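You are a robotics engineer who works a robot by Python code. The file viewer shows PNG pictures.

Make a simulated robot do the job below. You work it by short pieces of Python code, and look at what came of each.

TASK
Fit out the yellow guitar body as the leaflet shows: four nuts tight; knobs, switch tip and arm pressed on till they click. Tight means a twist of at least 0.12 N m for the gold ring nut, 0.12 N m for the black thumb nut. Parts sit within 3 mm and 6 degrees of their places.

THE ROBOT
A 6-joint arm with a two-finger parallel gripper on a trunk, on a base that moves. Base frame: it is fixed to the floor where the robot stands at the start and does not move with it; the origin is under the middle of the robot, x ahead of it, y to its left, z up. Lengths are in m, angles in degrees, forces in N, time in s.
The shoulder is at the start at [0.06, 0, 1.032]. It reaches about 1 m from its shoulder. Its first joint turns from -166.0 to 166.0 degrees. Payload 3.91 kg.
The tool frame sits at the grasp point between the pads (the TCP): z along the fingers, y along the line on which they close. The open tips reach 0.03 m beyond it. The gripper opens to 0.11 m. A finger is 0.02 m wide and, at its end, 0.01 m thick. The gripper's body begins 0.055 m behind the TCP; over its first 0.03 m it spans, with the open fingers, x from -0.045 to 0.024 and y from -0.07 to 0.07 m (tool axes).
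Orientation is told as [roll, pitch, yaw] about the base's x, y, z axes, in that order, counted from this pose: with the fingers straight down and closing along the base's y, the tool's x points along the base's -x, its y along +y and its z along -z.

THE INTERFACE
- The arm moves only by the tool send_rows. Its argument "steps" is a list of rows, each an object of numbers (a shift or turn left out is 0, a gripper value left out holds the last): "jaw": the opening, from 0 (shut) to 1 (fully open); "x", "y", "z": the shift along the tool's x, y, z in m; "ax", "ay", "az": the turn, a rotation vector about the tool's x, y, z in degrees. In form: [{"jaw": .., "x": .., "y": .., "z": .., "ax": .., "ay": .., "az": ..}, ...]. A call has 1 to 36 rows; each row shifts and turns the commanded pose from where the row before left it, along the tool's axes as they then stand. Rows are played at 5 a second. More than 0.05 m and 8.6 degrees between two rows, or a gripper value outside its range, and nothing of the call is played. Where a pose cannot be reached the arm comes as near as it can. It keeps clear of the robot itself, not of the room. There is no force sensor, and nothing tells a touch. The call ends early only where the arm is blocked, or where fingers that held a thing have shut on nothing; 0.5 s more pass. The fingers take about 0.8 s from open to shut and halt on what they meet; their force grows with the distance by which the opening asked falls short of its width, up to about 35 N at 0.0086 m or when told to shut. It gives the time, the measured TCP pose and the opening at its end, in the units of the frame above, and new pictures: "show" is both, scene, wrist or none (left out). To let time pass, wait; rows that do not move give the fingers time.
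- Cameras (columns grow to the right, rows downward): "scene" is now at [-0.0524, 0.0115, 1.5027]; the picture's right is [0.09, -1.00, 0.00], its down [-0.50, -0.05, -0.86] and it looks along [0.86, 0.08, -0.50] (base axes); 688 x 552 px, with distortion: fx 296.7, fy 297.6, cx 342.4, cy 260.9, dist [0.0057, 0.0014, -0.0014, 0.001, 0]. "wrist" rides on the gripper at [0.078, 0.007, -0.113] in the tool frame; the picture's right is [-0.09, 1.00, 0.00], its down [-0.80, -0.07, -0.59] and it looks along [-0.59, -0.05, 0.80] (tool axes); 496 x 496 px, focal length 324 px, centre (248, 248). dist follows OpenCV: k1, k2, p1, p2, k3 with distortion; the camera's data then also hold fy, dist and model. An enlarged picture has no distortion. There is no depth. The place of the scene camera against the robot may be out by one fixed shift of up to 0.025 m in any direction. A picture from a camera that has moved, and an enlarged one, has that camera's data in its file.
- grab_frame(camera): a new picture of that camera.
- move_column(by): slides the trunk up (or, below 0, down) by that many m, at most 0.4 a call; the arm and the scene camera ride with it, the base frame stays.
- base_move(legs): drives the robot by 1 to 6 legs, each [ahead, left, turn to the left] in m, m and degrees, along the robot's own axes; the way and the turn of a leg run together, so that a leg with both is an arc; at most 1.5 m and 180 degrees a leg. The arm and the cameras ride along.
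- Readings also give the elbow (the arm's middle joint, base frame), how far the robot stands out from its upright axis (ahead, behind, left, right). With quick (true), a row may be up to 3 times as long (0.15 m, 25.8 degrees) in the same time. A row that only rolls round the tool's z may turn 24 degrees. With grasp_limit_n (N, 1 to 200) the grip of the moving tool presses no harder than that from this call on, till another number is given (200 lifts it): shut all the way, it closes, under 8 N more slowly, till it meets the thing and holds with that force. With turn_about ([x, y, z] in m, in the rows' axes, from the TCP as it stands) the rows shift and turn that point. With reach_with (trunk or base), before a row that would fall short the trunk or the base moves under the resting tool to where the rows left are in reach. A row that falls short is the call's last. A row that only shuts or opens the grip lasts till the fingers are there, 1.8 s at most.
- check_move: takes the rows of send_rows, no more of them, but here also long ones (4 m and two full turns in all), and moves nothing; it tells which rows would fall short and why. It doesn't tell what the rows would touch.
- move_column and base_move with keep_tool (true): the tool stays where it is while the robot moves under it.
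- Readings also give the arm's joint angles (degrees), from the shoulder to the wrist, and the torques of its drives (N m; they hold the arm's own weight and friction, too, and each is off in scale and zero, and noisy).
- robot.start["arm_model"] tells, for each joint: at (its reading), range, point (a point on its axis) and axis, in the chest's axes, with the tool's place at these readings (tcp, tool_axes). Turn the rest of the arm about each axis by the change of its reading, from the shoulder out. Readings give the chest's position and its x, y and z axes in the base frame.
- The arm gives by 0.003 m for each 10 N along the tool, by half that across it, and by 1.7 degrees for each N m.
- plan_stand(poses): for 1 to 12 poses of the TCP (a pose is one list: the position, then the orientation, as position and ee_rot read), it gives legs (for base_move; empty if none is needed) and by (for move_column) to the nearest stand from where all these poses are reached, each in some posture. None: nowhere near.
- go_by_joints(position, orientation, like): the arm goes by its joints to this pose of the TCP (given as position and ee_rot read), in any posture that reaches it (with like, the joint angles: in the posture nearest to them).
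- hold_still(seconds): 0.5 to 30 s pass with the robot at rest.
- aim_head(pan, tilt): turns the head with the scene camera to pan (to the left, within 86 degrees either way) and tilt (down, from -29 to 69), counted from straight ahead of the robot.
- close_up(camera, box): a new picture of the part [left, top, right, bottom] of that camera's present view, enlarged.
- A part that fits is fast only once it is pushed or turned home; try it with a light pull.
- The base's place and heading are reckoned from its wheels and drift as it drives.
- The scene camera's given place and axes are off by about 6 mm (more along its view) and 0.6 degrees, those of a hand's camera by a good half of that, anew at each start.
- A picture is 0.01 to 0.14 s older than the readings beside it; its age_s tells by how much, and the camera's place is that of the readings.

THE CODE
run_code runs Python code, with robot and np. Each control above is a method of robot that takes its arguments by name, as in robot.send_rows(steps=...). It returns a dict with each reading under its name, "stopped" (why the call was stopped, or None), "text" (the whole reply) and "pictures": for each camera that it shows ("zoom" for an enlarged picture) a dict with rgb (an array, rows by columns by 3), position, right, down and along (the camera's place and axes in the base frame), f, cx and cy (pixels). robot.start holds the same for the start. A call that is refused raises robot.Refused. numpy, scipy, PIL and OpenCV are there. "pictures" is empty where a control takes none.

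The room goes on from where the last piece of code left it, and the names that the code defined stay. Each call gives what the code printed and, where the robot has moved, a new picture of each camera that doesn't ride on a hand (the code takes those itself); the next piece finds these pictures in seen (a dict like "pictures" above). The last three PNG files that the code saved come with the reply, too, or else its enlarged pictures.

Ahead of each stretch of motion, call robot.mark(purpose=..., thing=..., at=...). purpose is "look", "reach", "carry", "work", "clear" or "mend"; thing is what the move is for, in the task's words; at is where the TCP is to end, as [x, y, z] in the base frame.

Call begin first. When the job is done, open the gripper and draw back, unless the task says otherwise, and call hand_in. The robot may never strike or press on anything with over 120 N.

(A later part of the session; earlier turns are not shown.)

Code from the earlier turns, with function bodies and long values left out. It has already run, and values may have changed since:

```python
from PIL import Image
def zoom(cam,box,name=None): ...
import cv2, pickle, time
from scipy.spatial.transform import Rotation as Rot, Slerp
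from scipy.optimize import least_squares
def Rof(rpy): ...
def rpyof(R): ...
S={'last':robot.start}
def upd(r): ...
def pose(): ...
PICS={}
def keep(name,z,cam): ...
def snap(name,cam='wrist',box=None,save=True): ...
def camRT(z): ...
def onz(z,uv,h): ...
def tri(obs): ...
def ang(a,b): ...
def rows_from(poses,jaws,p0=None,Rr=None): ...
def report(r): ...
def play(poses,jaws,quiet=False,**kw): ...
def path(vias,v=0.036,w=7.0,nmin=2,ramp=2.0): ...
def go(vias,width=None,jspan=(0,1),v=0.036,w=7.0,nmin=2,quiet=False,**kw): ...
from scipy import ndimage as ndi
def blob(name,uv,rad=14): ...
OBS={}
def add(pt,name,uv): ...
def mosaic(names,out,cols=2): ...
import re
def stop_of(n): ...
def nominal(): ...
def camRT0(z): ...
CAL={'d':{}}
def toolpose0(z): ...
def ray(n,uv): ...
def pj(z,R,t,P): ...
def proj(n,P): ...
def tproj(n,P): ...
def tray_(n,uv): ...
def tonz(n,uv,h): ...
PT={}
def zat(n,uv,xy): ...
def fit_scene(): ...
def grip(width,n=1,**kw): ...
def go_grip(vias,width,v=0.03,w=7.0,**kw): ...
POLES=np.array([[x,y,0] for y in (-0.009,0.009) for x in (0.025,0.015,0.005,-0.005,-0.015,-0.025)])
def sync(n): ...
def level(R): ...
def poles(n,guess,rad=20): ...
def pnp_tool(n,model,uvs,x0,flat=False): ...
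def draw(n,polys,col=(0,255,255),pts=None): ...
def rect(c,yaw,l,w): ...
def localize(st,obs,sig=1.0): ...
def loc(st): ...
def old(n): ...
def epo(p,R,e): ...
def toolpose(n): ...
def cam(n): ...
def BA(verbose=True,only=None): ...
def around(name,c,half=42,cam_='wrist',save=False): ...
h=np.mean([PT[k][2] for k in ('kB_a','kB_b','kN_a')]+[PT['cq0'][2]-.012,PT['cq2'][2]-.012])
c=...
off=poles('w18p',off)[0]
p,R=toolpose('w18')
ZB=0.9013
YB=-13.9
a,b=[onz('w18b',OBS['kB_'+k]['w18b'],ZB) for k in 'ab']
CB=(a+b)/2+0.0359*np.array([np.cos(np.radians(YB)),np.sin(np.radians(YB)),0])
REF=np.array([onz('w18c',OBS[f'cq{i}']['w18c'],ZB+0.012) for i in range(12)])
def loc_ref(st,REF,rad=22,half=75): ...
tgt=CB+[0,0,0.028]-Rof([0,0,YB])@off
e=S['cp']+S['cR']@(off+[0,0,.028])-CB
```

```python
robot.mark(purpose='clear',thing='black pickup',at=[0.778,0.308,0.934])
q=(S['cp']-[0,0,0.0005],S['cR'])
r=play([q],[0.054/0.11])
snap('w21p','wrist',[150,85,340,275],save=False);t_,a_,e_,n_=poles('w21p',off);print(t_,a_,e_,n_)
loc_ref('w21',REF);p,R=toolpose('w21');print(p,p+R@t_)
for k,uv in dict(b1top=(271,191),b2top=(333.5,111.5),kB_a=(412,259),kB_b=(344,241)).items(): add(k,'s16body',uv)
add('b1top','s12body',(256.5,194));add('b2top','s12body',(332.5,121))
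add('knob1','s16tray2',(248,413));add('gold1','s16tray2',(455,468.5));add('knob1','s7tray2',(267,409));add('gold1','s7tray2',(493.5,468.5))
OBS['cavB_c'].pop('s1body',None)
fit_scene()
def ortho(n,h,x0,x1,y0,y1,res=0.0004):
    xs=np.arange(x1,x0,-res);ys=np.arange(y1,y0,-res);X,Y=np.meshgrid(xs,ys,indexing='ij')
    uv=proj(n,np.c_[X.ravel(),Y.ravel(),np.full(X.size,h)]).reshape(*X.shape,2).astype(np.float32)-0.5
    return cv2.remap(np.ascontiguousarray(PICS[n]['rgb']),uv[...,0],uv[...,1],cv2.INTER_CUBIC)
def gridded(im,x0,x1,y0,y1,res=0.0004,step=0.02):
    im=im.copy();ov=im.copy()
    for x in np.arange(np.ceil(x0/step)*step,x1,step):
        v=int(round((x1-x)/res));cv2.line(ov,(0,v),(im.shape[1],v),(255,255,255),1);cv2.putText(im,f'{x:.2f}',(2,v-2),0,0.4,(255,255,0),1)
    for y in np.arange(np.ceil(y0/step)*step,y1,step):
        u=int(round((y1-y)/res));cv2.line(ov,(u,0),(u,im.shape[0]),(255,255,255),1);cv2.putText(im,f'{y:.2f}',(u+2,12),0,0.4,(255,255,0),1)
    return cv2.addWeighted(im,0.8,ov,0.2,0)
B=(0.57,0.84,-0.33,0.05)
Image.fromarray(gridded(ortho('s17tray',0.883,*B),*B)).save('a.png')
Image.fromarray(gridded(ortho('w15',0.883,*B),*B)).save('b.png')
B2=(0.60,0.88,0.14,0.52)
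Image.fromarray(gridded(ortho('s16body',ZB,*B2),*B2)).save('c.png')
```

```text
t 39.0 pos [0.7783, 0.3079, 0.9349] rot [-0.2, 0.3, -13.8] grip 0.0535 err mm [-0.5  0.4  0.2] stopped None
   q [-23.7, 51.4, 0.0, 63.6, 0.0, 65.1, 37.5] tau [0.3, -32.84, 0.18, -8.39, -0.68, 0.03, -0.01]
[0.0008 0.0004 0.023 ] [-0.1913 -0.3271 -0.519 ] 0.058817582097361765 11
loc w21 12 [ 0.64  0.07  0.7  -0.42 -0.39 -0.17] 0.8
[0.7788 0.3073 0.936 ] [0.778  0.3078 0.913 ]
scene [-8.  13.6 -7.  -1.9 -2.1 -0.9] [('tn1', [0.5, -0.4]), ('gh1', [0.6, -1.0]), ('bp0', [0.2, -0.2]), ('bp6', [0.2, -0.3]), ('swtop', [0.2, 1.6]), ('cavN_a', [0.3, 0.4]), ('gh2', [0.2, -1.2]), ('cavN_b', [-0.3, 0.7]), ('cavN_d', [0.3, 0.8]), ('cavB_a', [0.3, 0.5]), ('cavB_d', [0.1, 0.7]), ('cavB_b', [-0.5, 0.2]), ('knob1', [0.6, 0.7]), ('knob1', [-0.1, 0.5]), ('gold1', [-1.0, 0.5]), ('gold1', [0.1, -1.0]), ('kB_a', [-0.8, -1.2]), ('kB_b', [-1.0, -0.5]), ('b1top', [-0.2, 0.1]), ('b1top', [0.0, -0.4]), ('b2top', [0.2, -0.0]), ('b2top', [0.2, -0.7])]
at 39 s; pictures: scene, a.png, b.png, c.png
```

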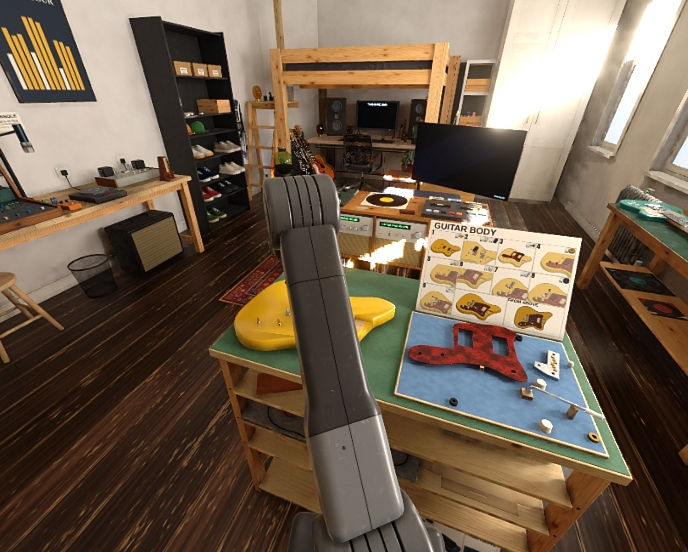

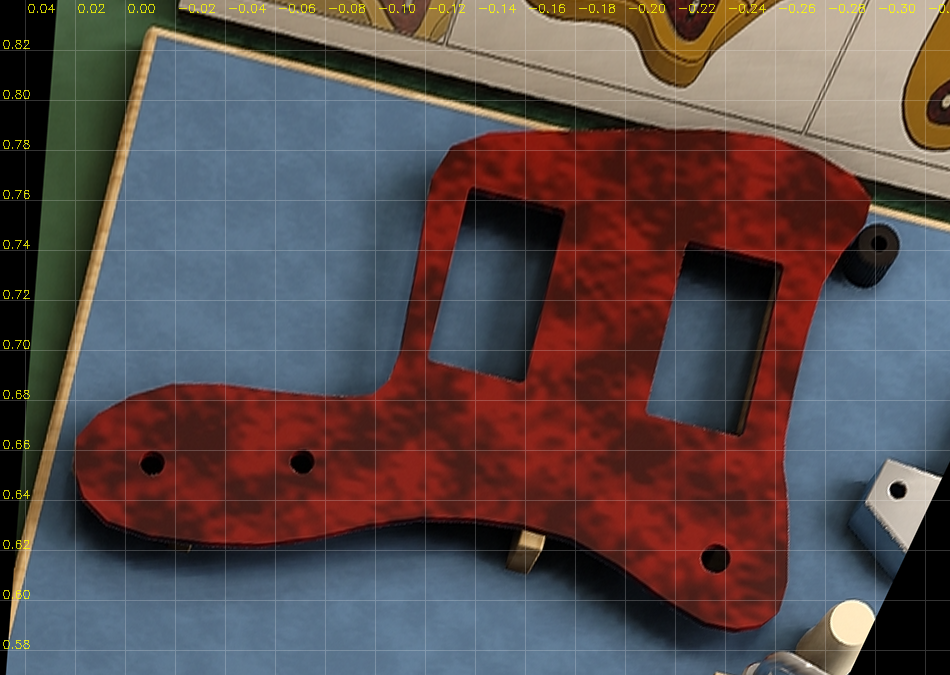

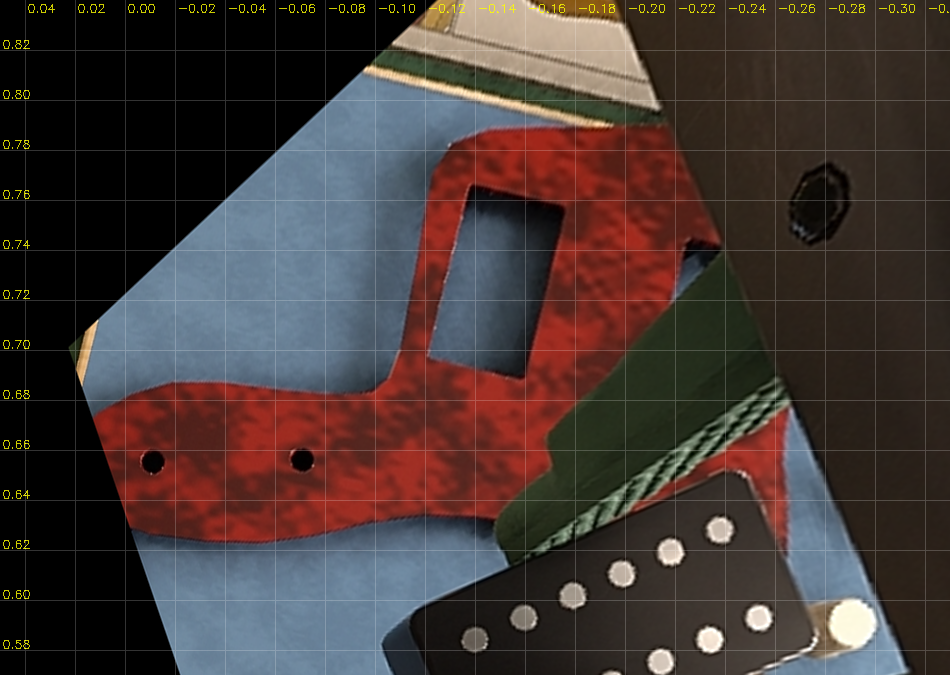

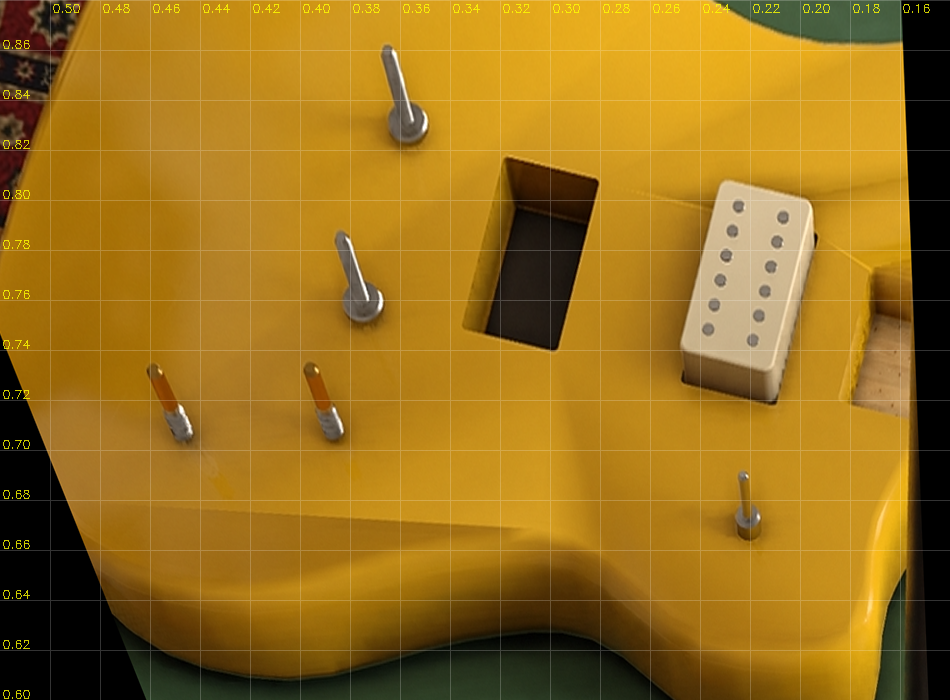

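```python
sync('w21')
robot.mark(purpose='reach',thing='pickguard',at=[0.657,-0.095,0.907])
r=go([((0.773,0.307,0.975),YB),((0.715,0.295,1.05),YB)],width=0.072,jspan=(0.4,1))
snap('w22')
G=dict(pot1=(0.706,0.447,0.915),pot2=(0.707,0.386,0.915),sw=(0.669,0.221,0.912),b1=(0.7558,0.3736,0.915),b2=(0.827,0.356,0.915))
for k,P in G.items(): around('w22'+k,proj('w22',P))
around('w22cq',proj('w22',REF).mean(0),55);around('w22bq',proj('w22',CB+[0,0,.012]),55)
mosaic(['w22'+k for k in G]+['w22bq'],'a.png',3)
```

```text
t 40.5 pos [0.7166, 0.2943, 1.0492] rot [-0.1, -0.1, -13.7] grip 0.0715 err mm [ 1.6 -0.7 -0.8] stopped None
   q [-25.2, 36.4, 0.0, 70.6, -0.1, 72.9, 39.0] tau [0.38, -26.08, 0.12, -9.29, -0.69, 0.07, 0.0]
at 41 s; pictures: scene, w22.png, a.png
```

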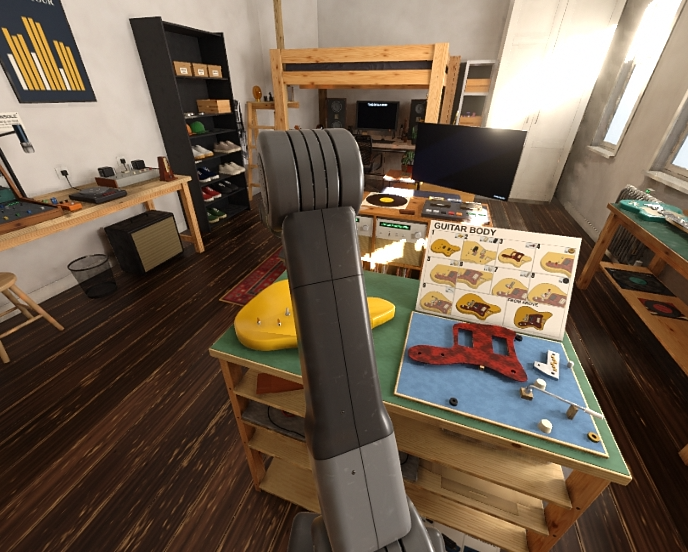

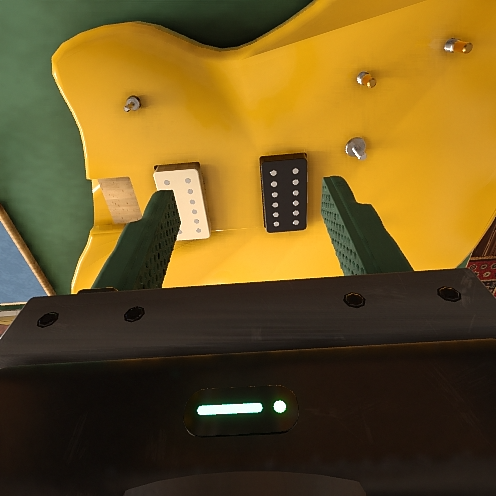

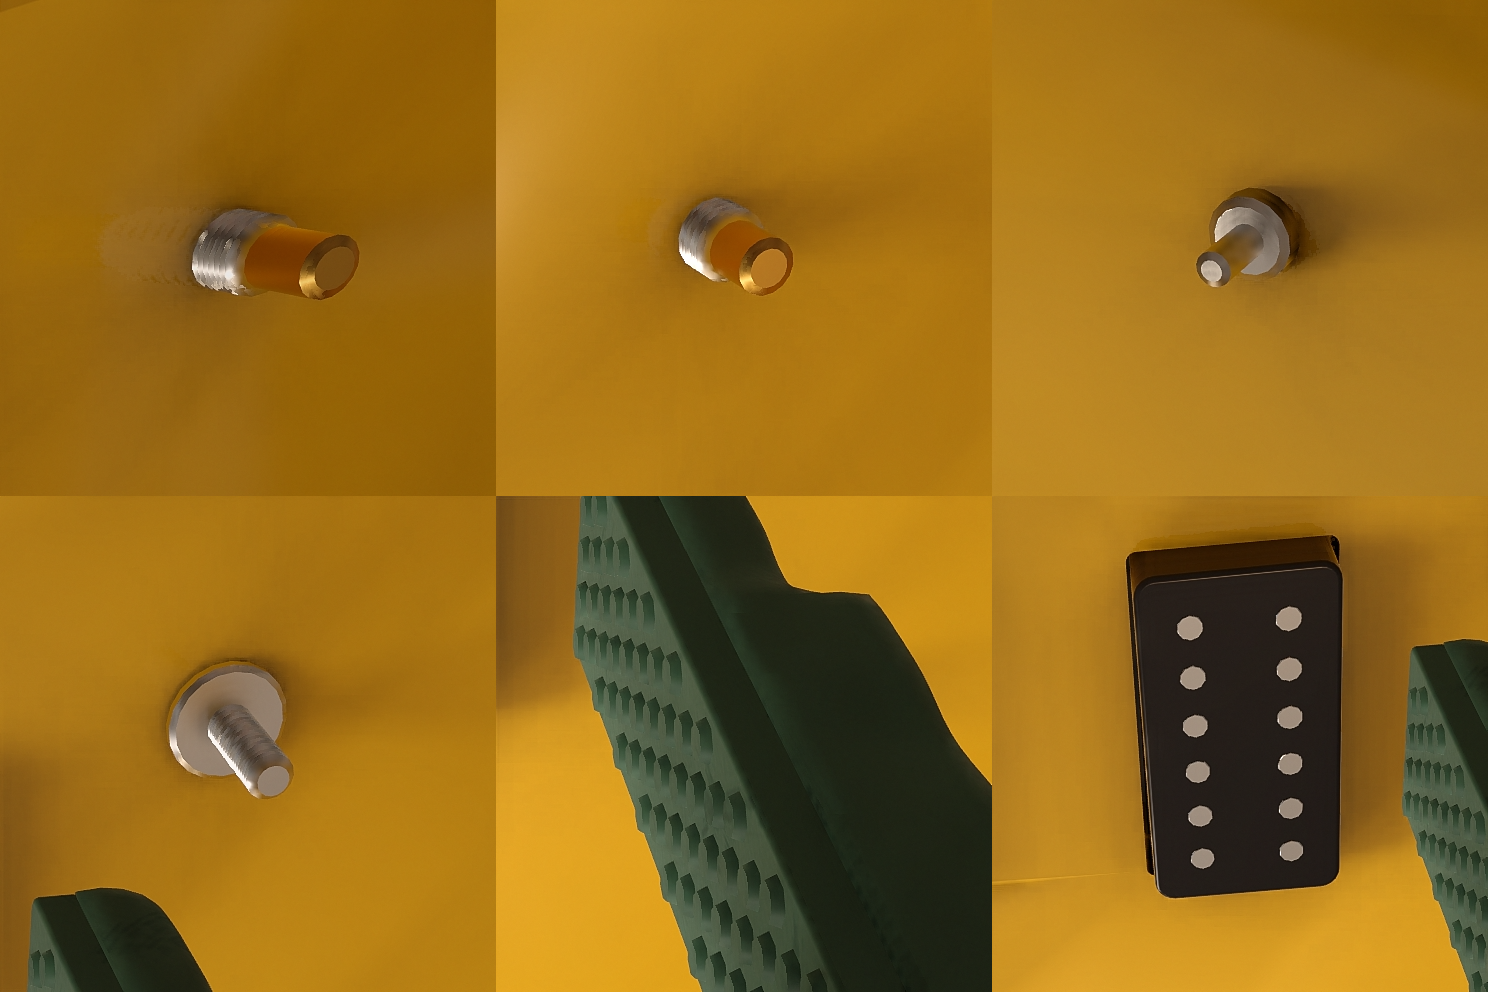

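```python
add('pot1','w22pot1',(334.5,267.5));add('pot2','w22pot2',(273,267));add('sw','w22sw',(219.5,270));add('b1top','w22b1',(274,285))
add('pot1','s16body',(102.5,248));add('pot2','s16body',(221.5,254.5));add('sw','s16body',(544,336))
def addpoles(pre,n,P3,rad,amin=100,amax=1100,tol=13):
    k=0;A=[]
    for i,P in enumerate(P3):
        try:
            uv=proj(n,P);c,a=blob(n,uv,rad)
            if amin<a<amax and np.linalg.norm(c-uv)<tol: A.append((i,c,c-uv))
        except Exception: pass
    if not A: return 0
    m=np.median([d for _,_,d in A],0)
    for i,c,d in A:
        if np.linalg.norm(d-m)<3.0: add(f'{pre}{i}',n,c);k+=1
    return k
p,R=toolpose('w21');REFB=p+(Rot.from_rotvec(a_,degrees=True).apply(POLES)+t_)@R.T
print(addpoles('bq','w22bq',REFB,18),addpoles('bq','w21p',REFB,20),addpoles('cq','w22cq',REF,18),addpoles('cq','w21r',REF,22),addpoles('cq','w19r',REF,22))
BA(only='b.top|kB|sw|[cb]q[05]$');fit_scene()
for k in('pot1','pot2'):print(k,tri(list(OBS[k].items())))
sync('w22')
r=go([((0.665,-0.105,1.06),-82)])
snap('w23')
```

```text
12 12 8 12 12
cam [-1.4  -0.62 -1.83 -3.3   1.71  1.22 -0.5   0.69  0.03 -1.78  1.56  0.22] sd [0.37 0.21 0.81 1.01 1.08 0.9  0.12 0.2  0.59 0.46 0.43 2.1 ] rms 0.27 t [ 0.0772  0.0061 -0.1151]
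w19 [ 0.11  0.15  0.19 -0.4  -0.25 -0.16]
w21 [ 0.57  0.01  0.49 -0.06 -0.16  0.09]
w22 [-0.71 -0.05 -0.15  0.18  0.95 -0.72]
swtop [0.6702 0.2211 0.9183] [1.9 1.  2.8] [1.3 0.3]
kB_a [0.7382 0.2974 0.903 ] [0.5 0.3 1.7] [1.  0.6]
kB_b [0.7475 0.3353 0.9032] [0.7 0.2 2.4] [0.2 0.1]
cq0 [0.7305 0.2182 0.9137] [0.3 0.4 1. ] [0.1 0.6 0.2 0.4 0.3]
cq5 [0.7791 0.2058 0.913 ] [0.7 1.  1.5] [0.3 0.2 0.4]
b1top [0.7561 0.3737 0.9255] [0.7 0.5 1.8] [0.2 0.2 0.5]
b2top [0.8275 0.3559 0.9258] [1.3 0.4 1.8] [0.1 0.1]
sw [0.6679 0.2211 0.9236] [0.3 0.6 1.6] [0. 0.]
bq0 [0.7511 0.305  0.9139] [0.5 0.2 1.2] [0.4 0.4]
bq5 [0.7992 0.2937 0.9143] [0.7 0.3 1.3] [0.1 0.1]
scene [-8.  15.2 -7.  -3.2 -1.9 -1.9] [('tn1', [0.7, -0.5]), ('gh1', [0.7, -1.1]), ('bp0', [0.4, -0.2]), ('bp6', [0.5, -0.3]), ('swtop', [0.3, 1.5]), ('cavN_a', [0.3, 0.3]), ('gh2', [0.3, -1.2]), ('cavN_b', [-0.4, 0.6]), ('cavN_d', [0.3, 0.8]), ('cavB_a', [0.2, 0.4]), ('cavB_d', [-0.0, 0.6]), ('cavB_b', [-0.7, 0.1]), ('knob1', [0.5, 0.8]), ('knob1', [0.1, 0.6]), ('gold1', [-1.3, 0.6]), ('gold1', [0.2, -0.8]), ('kB_a', [-0.5, -1.0]), ('kB_b', [-0.8, -0.4]), ('b1top', [-0.1, 0.6]), ('b1top', [0.0, 0.0]), ('b2top', [0.3, 0.2]), ('b2top', [0.2, -0.6]), ('sw', [-1.0, -1.0])]
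pot1 (array([0.7059, 0.4462, 0.9246]), array([0.0007, 0.0007]))
pot2 (array([0.7063, 0.3858, 0.9254]), array([0.0003, 0.0003]))
t 44.2 pos [0.6636, -0.1048, 1.0595] rot [0.1, 0.4, -82.1] grip 0.0715 err mm [-1.4  0.2 -0.5] stopped None
   q [18.6, 32.3, 0.0, 75.2, 0.3, 72.4, 63.4] tau [0.06, -25.76, 0.2, -8.67, -0.7, -0.03, 0.04]
at 44 s; pictures: scene, w23.png
```

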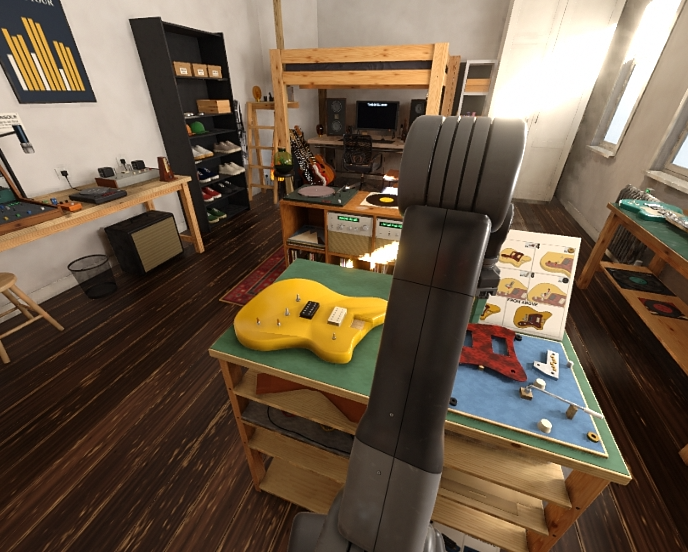

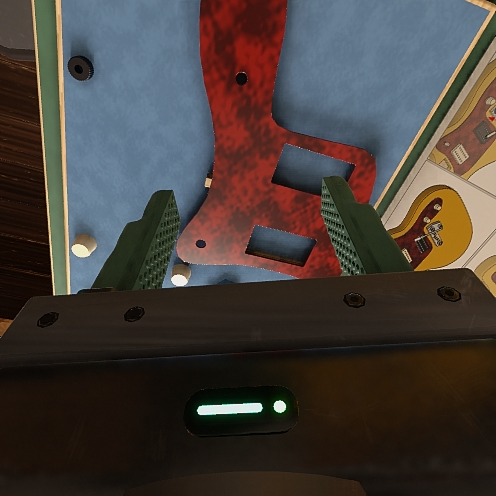

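```python
snap('w23a','wrist',[185,55,305,175],save=False);snap('w23b','wrist',[262,115,372,225],save=False);snap('w23c','wrist',[235,200,325,290],save=False)
around('w23d',(195,250));around('w23e',(80,68));around('w23f',(84,245))
snap('s23body','scene',[240,275,360,370],save=False)
mosaic(['w23'+k for k in 'abcdef'],'a.png',3)
```

```text
at 44 s; pictures: a.png
```

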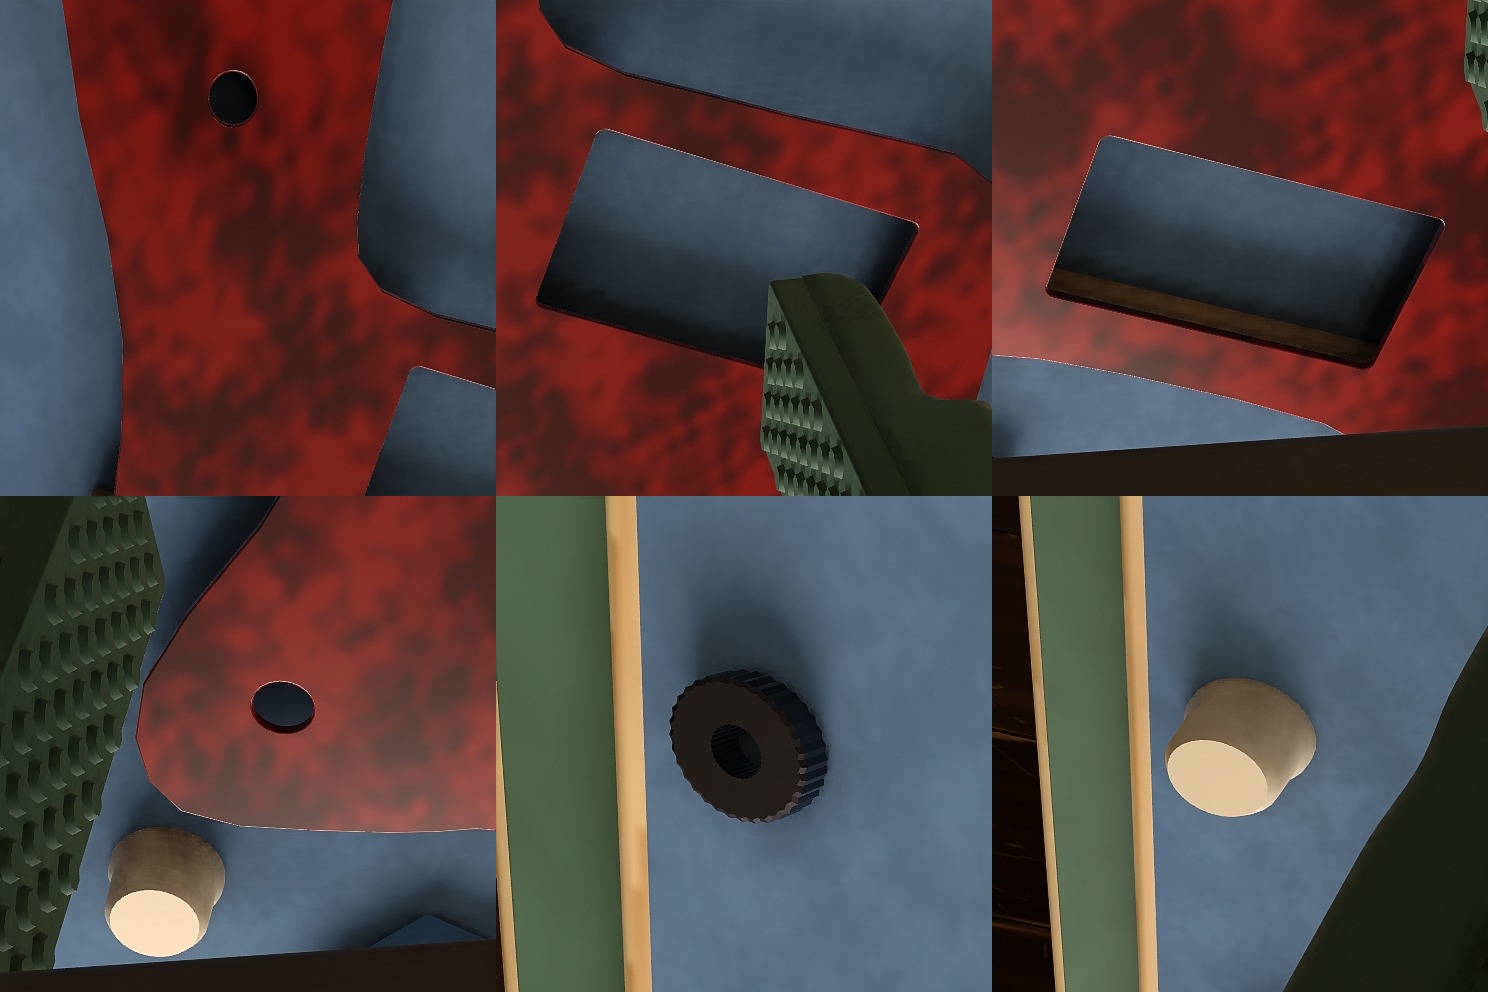

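```python
add('gh2','w23a',(233,98.5));add('gh3','w23d',(283,211));add('tn1','w23e',(240,256));add('knob1','w23f',(225,282));add('knob2','w23d',(154,427))
for k,uv in dict(b=(102,126),c=(425,224),a=(38,305)).items(): add('gB_'+k,'w23b',uv)
for k,uv in dict(b=(116,118),a=(20,221),c=(278,235),d=(179,323)).items(): add('gB_'+k,'w15b',uv)
for k,uv in dict(b=(110,134),c=(456,220),d=(379,371),a=(52,294)).items(): add('gN_'+k,'w23c',uv)
BA(only='g[hB]|tn|knob')
ZG=np.mean([PT['gh1'][2],PT['gh2'][2]])
GP={k:np.mean([onz(n,uv,ZG) for n,uv in OBS[k].items() if n[0]=='w'],0) for k in OBS if re.match('g[BN]_|gh3',k)}
GP['gh1']=PT['gh1'].copy();GP['gh2']=PT['gh2'].copy()
for w_ in 'BN':
    c=np.array([GP[f'g{w_}_{k}'] for k in 'abcd']);GP['g'+w_]=c.mean(0);print(w_,c.mean(0),np.linalg.norm(c-np.roll(c,1,0),axis=1),ang(c[0],c[3]),ang(c[1],c[2]))
ZP=0.9253
BP=dict(gh1=onz('w22pot1',OBS['pot1']['w22pot1'],ZP),gh2=onz('w22pot2',OBS['pot2']['w22pot2'],ZP),gh3=PT['sw'])
u=np.array([np.cos(np.radians(YB)),np.sin(np.radians(YB)),0]);ZB=0.9016
BP['gB']=np.mean([onz('w18b',OBS['kB_'+k]['w18b'],ZB) for k in 'ab'],0)+.0359*u;BP['gN']=np.mean([onz('w18c',OBS['kN_'+k]['w18c'],ZB) for k in 'ab'],0)+.0359*u
print(BP,'pickups',np.mean([PT[f'bq{i}'] for i in range(12)],0),np.mean([PT[f'cq{i}'] for i in range(12)],0))
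def fit2d(A,Bm):
    A=np.array(A)[:,:2];Bm=np.array(Bm)[:,:2];a=A-A.mean(0);b=Bm-Bm.mean(0);th=np.arctan2((a[:,0]*b[:,1]-a[:,1]*b[:,0]).sum(),(a*b).sum())
    M=np.array([[np.cos(th),-np.sin(th)],[np.sin(th),np.cos(th)]]);t=Bm.mean(0)-M@A.mean(0);return np.degrees(th),M,t,(A@M.T+t-Bm)*1e3
print(fit2d([GP[k] for k in BP],[BP[k] for k in BP]))
print('hole d',np.linalg.norm(onz('w23a',(208,98.5),ZG)-onz('w23a',(258,98.5),ZG)),np.linalg.norm(onz('w23d',(251,209),ZG)-onz('w23d',(315,213),ZG)))
B=(0.61,0.71,-0.15,-0.05)
Image.fromarray(gridded(ortho('w23a',ZG,*B,res=0.000125),*B,res=0.000125,step=0.01)).save('a.png')
```

```text
cam [-1.46 -0.58 -1.74 -3.11  1.78  1.08 -0.5   0.67  0.03 -1.64  0.98  0.41] sd [0.36 0.21 0.81 1.   1.07 0.9  0.12 0.2  0.59 0.38 0.34 1.53] rms 0.27 t [ 0.0772  0.0061 -0.115 ]
w21 [ 0.57  0.    0.49 -0.06 -0.16  0.09]
w22 [-0.71 -0.05 -0.14  0.19  0.95 -0.72]
w23 [-0.15  0.34 -0.    0.57  0.4   0.03]
tn1 [ 0.5246 -0.0712  0.8772] [0.4 0.5 1. ] [0.5 0.6 0.1 0.6 0.1 0.4 0.2 0.1]
gh1 [ 0.6558 -0.0111  0.8826] [0.3 0.4 1. ] [0.7 0.3 0.3 0.1 0.4 0.2]
gh2 [ 0.6566 -0.071   0.8825] [0.3 0.5 1. ] [0.3 0.1 0.3 1.  0.7 0.5]
knob1 [ 0.4834 -0.2508  0.8845] [0.6 0.8 1.2] [0.1 0.3 0.2]
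gB_b [ 0.6976 -0.1213  0.8821] [0.5 0.7 1.7] [0.1 0.2]
gB_c [ 0.7679 -0.1389  0.8815] [0.8 0.8 1.9] [0.2 0.3]
gB_a [ 0.6882 -0.1605  0.8821] [0.5 0.8 1.7] [0.3 0.4]
B [ 0.7275 -0.1493  0.8825] [0.0712 0.0402 0.0719 0.0399] -13.730037212537537 -14.004115220923794
N [ 0.7064 -0.2368  0.8825] [0.0723 0.0402 0.0722 0.0405] -13.88548813464938 -13.609438253925022
{'gh1': array([0.7057, 0.445 , 0.9253]), 'gh2': array([0.7064, 0.3855, 0.9253]), 'gh3': array([0.668 , 0.2211, 0.9235]), 'gB': array([0.7781, 0.3075, 0.9016]), 'gN': array([0.7565, 0.2203, 0.9016])} pickups [0.7772 0.308  0.9143] [0.7569 0.2208 0.9135]
(np.float64(0.04663634245279601), array([[ 1.    , -0.0008],
       [ 0.0008,  1.    ]]), array([0.05  , 0.4562]), array([[ 0.096 ,  0.7347],
       [ 0.2807,  0.2539],
       [ 0.0373, -0.829 ],
       [-0.5034,  0.0344],
       [ 0.0895, -0.194 ]]))
hole d 0.009796595373205272 0.011939979979318317
at 44 s; pictures: a.png
```

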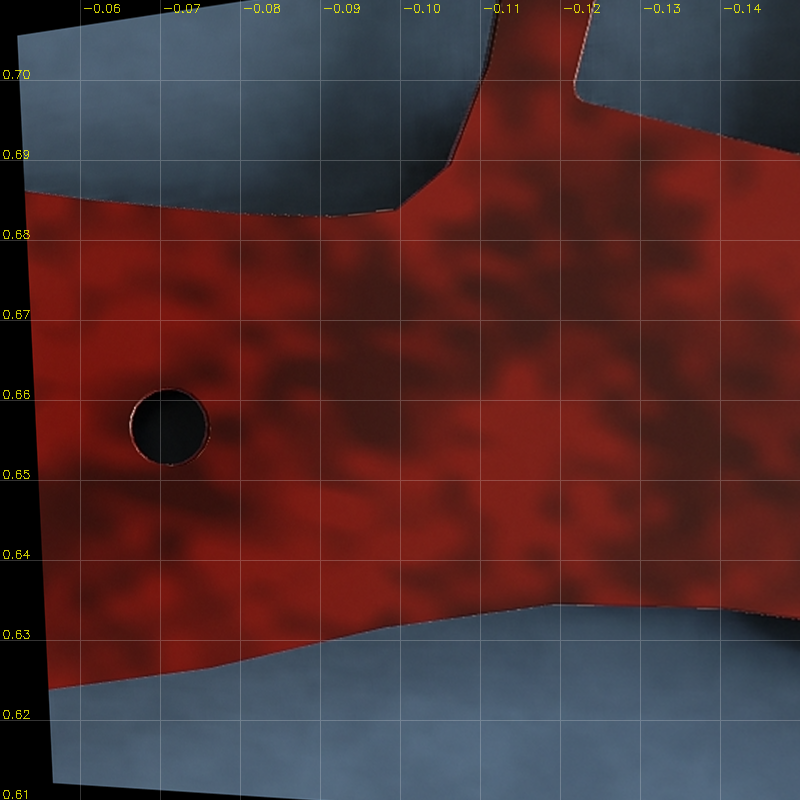

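```python
sync('w23');YG=-80.4
r=go([((0.6585,-0.098,0.95),YG),((0.6583,-0.0975,0.9075),YG)],v=0.03,width=0.066)
snap('w24');snap('w24a','wrist',[150,85,350,285],save=False);around('w24b',proj('w24',GP['gh2']));snap('w24c','wrist',[346,150,496,300],save=False)
mosaic([draw('w24a',[],pts=proj('w24a',GP['gh2'])),'w24b',draw('w24c',[proj('w24c',[GP['gB_'+k] for k in 'abcd'])])],'a.png',3)
```

```text
t 46.0 pos [0.6601, -0.0981, 0.9077] rot [0.0, -0.2, -80.4] grip 0.0677 err mm [ 1.8 -0.6  0.2] stopped None
   q [17.8, 43.6, 0.0, 85.1, -0.2, 51.3, 62.6] tau [0.53, -28.11, 0.33, -6.92, -0.52, 0.1, 0.04]
at 46 s; pictures: scene, w24.png, a.png
```

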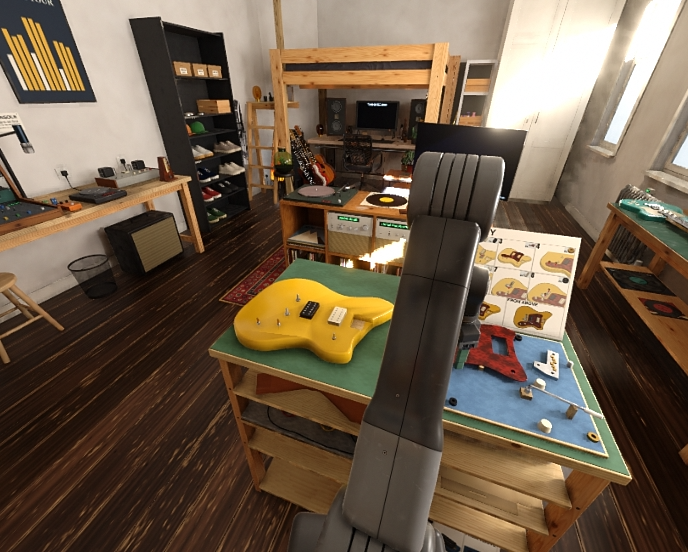

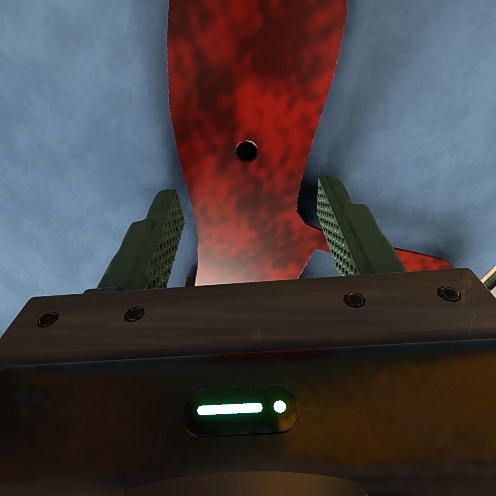

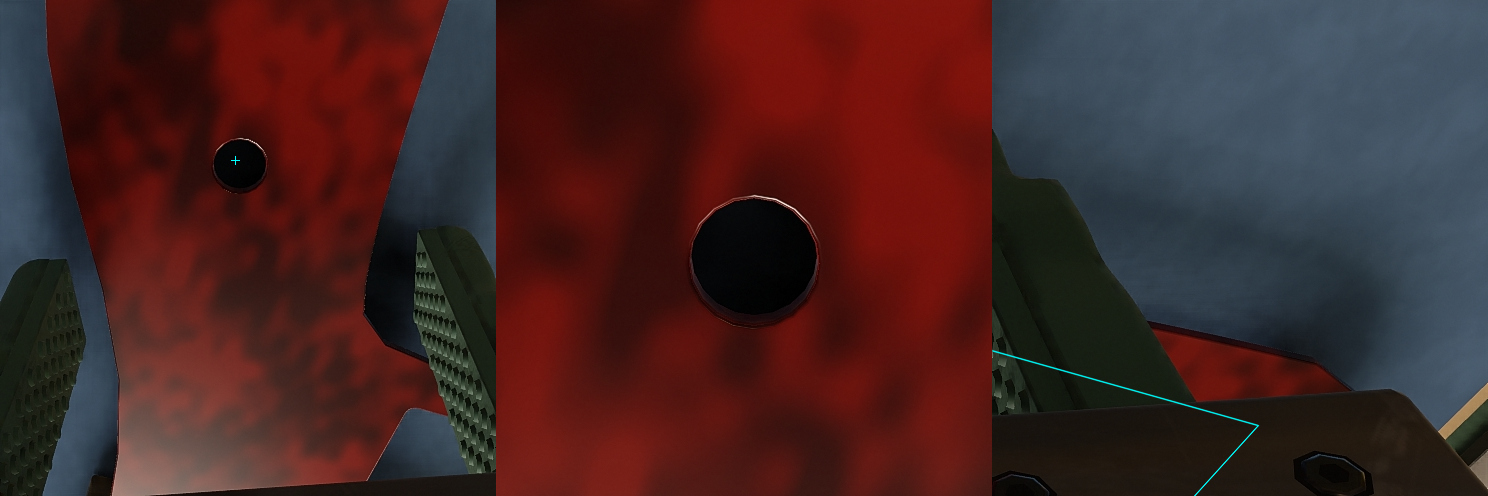

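```python
add('gh2','w24b',(258.5,261));add('gB_b','w24a',(410,407))
loc('w24');print(toolpose('w24')[0])
snap('w24t','wrist',[150,0,350,200],save=False);snap('s24g','scene',[460,318,545,386],save=False)
r=grip(0.0,grasp_limit_n=30)
snap('w25',save=False);snap('w25a','wrist',[150,85,350,285],save=False);snap('w25t','wrist',[150,0,350,200],save=False);snap('s25g','scene',[460,318,545,386],save=False)
mosaic(['w25a','s25g'],'a.png')
```

```text
loc w24 [-0.79  0.71 -0.51  0.22  0.3   0.35] [-0.5 -0.1  0.  -1.4]
[ 0.6597 -0.0978  0.9074]
t 47.0 pos [0.6598, -0.098, 0.9079] rot [-0.1, -0.1, -80.4] grip 0.0538 err mm [ 1.5 -0.5  0.4] stopped None
   q [17.8, 43.6, 0.0, 85.1, -0.2, 51.4, 62.6] tau [-0.13, -26.78, 0.24, -6.13, -0.54, 0.15, 0.1]
at 47 s; pictures: scene, a.png
```

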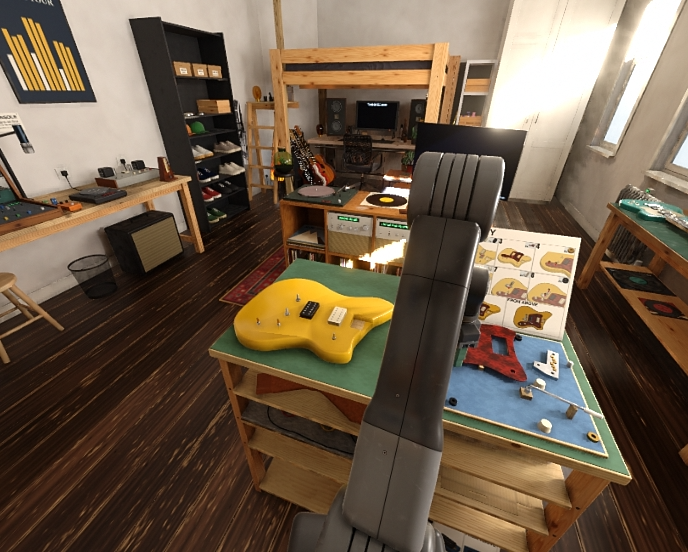

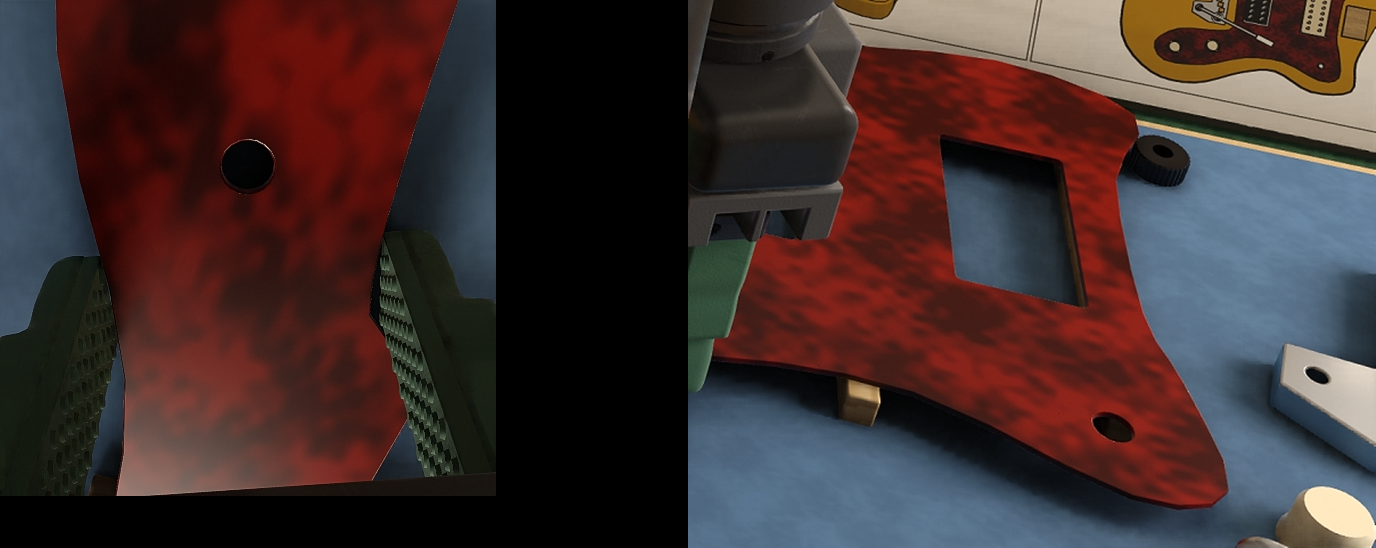

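```python
def redmask(im):
    im=im.astype(int); return (im[...,0]>im[...,1]*1.35+4)&(im[...,0]>im[...,2]*1.35+4)
def feat(im):
    g=np.log(im[...,0].astype(np.float32)+12)-np.log(cv2.GaussianBlur(im[...,1].astype(np.float32),(0,0),1.5)+12)*0.5
    g=cv2.GaussianBlur(g,(0,0),1.5);g=g-cv2.GaussianBlur(g,(0,0),9);g=g/np.sqrt(cv2.GaussianBlur(g*g,(0,0),20)+1e-5)
    return np.clip(128+45*g,0,255).astype(np.uint8)
def guard_pose(st):
    """transform that takes the guard's points (as they lay on the tray) into the tool frame"""
    P=[];O=[]
    for s in 'at':
        a,b=PICS['w24'+s]['rgb'],PICS[st+s]['rgb'];m=ndi.binary_erosion(ndi.binary_closing(redmask(a),iterations=2),iterations=22)
        fa,fb=feat(a),feat(b);p0=cv2.goodFeaturesToTrack(fa,200,0.03,10,mask=m.astype(np.uint8),blockSize=9)
        p1,ok,er=cv2.calcOpticalFlowPyrLK(fa,fb,p0,None,winSize=(29,29),maxLevel=3)
        for u0,u1,o in zip(p0[:,0],p1[:,0],ok[:,0]):
            if o: P.append(onz('w24'+s,u0+0.5,ZG));O.append((st+s,u1+0.5))
    p,R=toolpose('w24');Pt=(np.array(P)-p)@R;c=np.array([0,0,0.025])
    names=np.array([o[0] for o in O]);U=np.array([o[1] for o in O])
    def res(x):
        Q=Rot.from_rotvec(x[3:]*1e-3).apply(Pt-c)+c+x[:3]*1e-3;E=np.zeros_like(U)
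        for n in set(names): E[names==n]=tproj(n,Q[names==n])-U[names==n]
        return E.ravel().astype(float)
    U=U.astype(float)
    s=least_squares(res,np.zeros(6),loss='soft_l1');s=least_squares(res,s.x,loss='cauchy',f_scale=0.3)
    print('guard in hand: shift mm',s.x[:3].round(2),'turn deg',np.degrees(s.x[3:]*1e-3).round(2),'n',len(U),'med',np.median(np.abs(s.fun)).round(2))
    return lambda X: Rot.from_rotvec(s.x[3:]*1e-3).apply((np.array(X)-p)@R-c)+c+s.x[:3]*1e-3
T=guard_pose('w25')
for n in('s24g','s25g'): print(n,onz(n,blob(n,(424,425),32)[0],ZG))
robot.mark(purpose='carry',thing='pickguard',at=[0.709,0.359,0.932])
sync('w25')
r=go([(S['cp']+[0,0.002,0.035],YG)],v=0.012,grasp_limit_n=200)
def gsn(st):
    snap(st,save=False);snap(st+'a','wrist',[150,85,350,285],save=False);snap(st+'t','wrist',[150,0,350,200],save=False);return guard_pose(st)
T=gsn('w26');snap('s26g','scene',[450,300,560,388])
```

```text
guard in hand: shift mm [-0.35  1.27  0.25] turn deg [-0.04 -0.09  0.22] n 400 med 0.21
s24g [ 0.6169 -0.2366  0.8825]
s25g [ 0.6174 -0.2364  0.8825]
t 48.4 pos [0.6579, -0.0952, 0.9415] rot [0.2, -0.3, -80.3] grip 0.0537 err mm [-2.3  1.2 -1.6] stopped None
   q [17.6, 40.0, 0.0, 84.6, -0.3, 55.1, 62.9] tau [0.17, -27.53, 0.15, -7.39, -0.68, 0.03, 0.03]
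guard in hand: shift mm [-0.35  1.29  0.25] turn deg [ 0.   -0.08  0.21] n 400 med 0.2
at 48 s; pictures: scene, s26g.png
```

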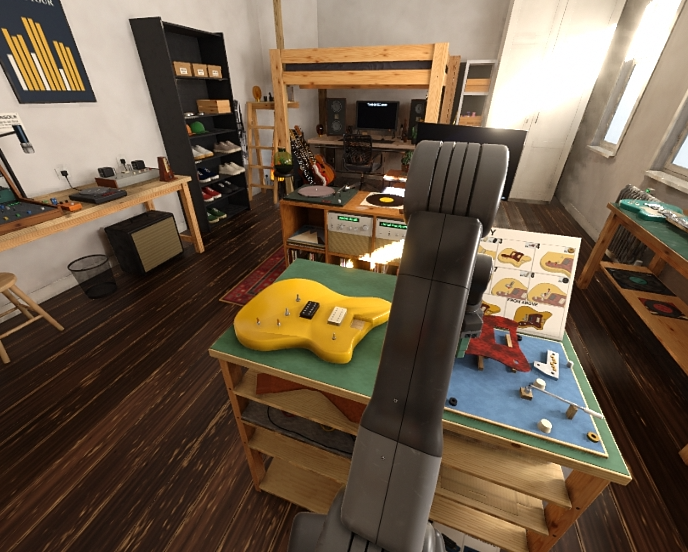

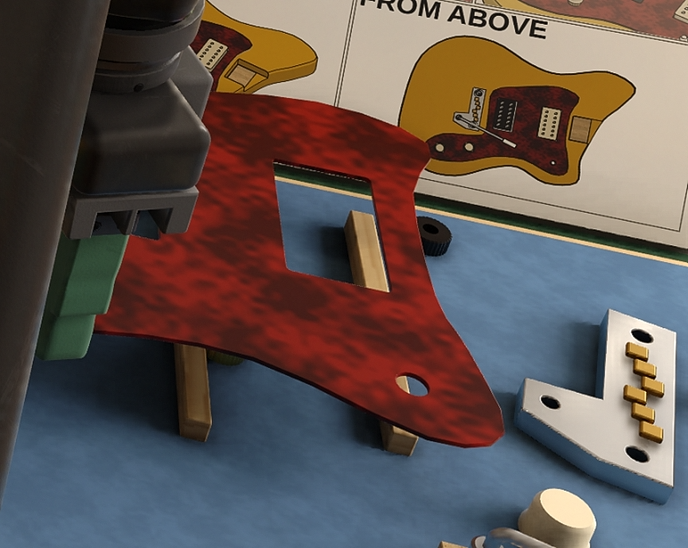

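```python
def guard_target(T,BP):
    Rn=Rof([0,0,YG]);A=[Rn@T(GP[k]) for k in BP];th,M,t,e=fit2d(A,[BP[k] for k in BP]);return t,YG+th
xy,yw=guard_target(T,BP);print(xy,yw,T(GP['gh2']),T(GP['gh1']),T(GP['gh3']))
sync('w26')
r=go([((0.662,-0.07,0.968),YG),((0.70,0.27,0.982),yw),((xy[0],xy[1],0.972),yw),((xy[0],xy[1],0.958),yw)],v=0.03)
T=gsn('w27');around('w27b',tproj('w27',T(GP['gh2'])));around('w27c',proj('w27',PT['b1top']));around('w27d',proj('w27',PT['b2top']))
snap('s27g','scene',[235,275,375,387]);snap('s27tray','scene',[430,315,560,419])
mosaic(['w27','w27b','w27d'],'a.png',3)
```

```text
[0.7084 0.359 ] -80.07888264292629 [0.0267 0.0029 0.0252] [0.0859 0.0124 0.025 ] [-0.1297 -0.0636  0.0255]
t 53.1 pos [0.7079, 0.357, 0.9601] rot [-0.1, 0.3, -79.9] grip 0.0537 err mm [-0.5 -2.   2.1] stopped None
   q [-31.0, 44.4, 0.0, 72.8, 0.2, 62.8, 110.8] tau [0.37, -30.86, 0.24, -8.21, -0.74, 0.03, 0.05]
guard in hand: shift mm [-0.32  1.29  0.2 ] turn deg [-0.16 -0.    0.16] n 400 med 0.33
at 53 s; pictures: scene, s27g.png, s27tray.png, a.png
```

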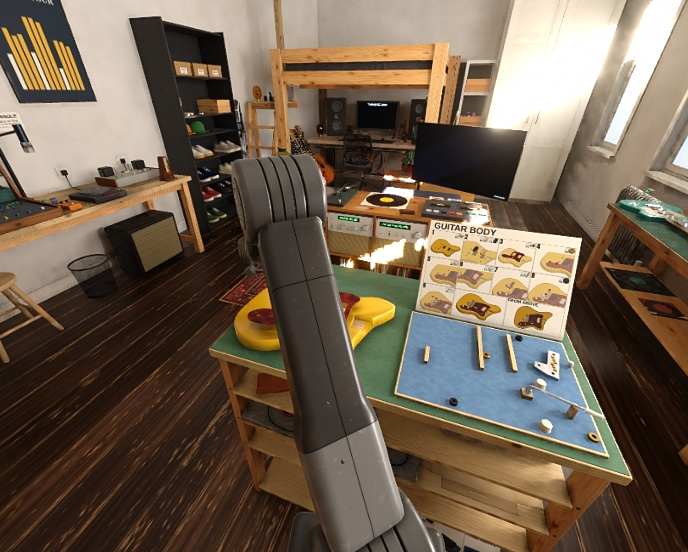

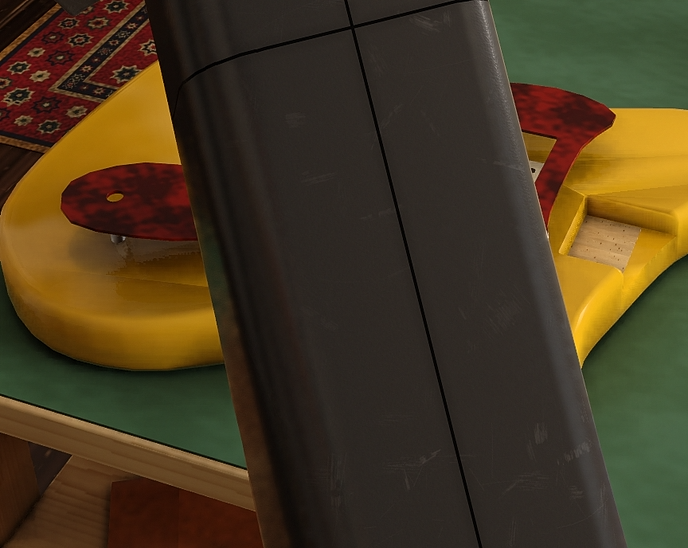

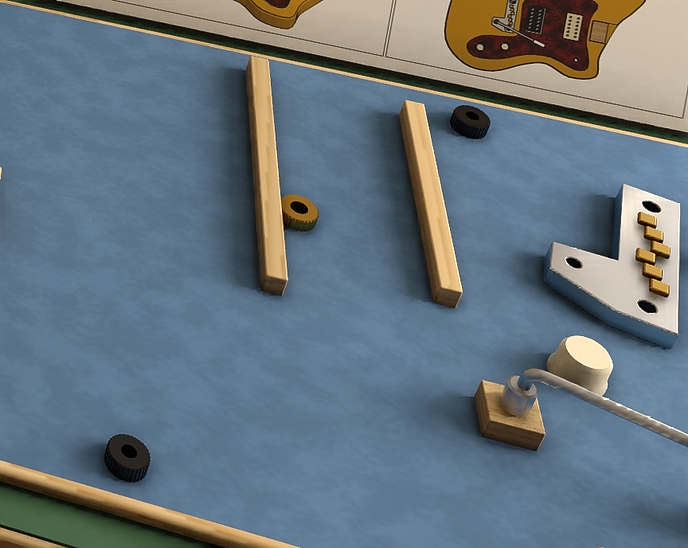

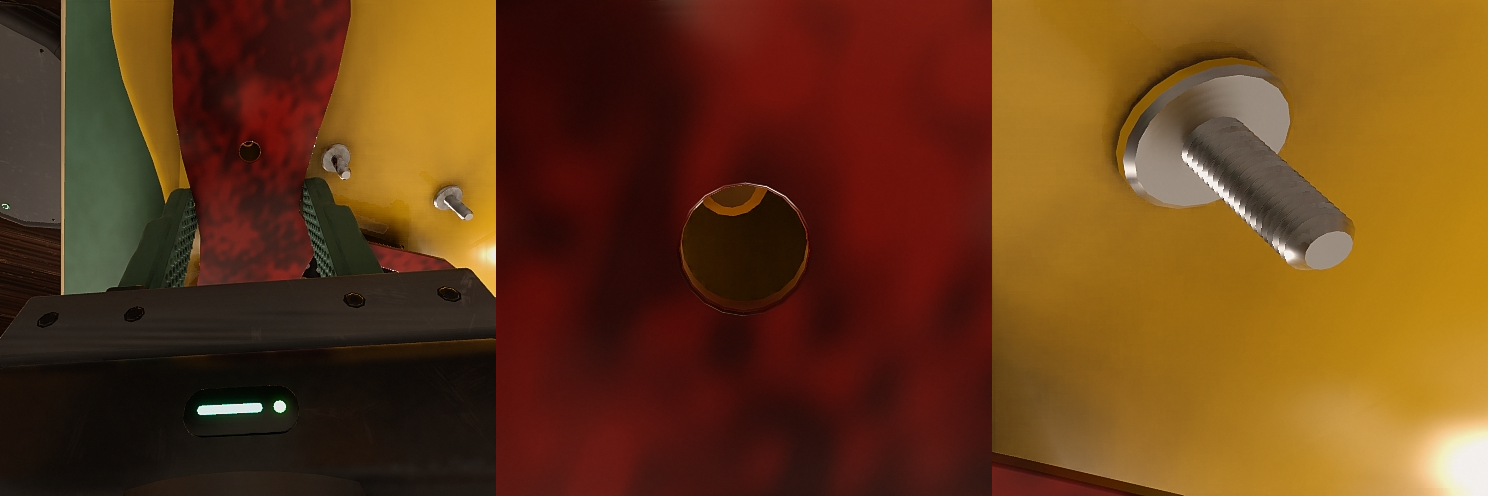

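```python
add('b2top','w27d',(336.5,250));add('pot2','w27b',(239,183))
uv=proj('w27c',PT['b1top']);c,a=blob('w27c',uv,40);print(uv,c,a)
mosaic([draw('w27c',[],pts=uv)],'a.png',1)
```

```text
[248.2363 248.1656] [238.3581 255.6112] 1726
at 53 s; pictures: a.png
```

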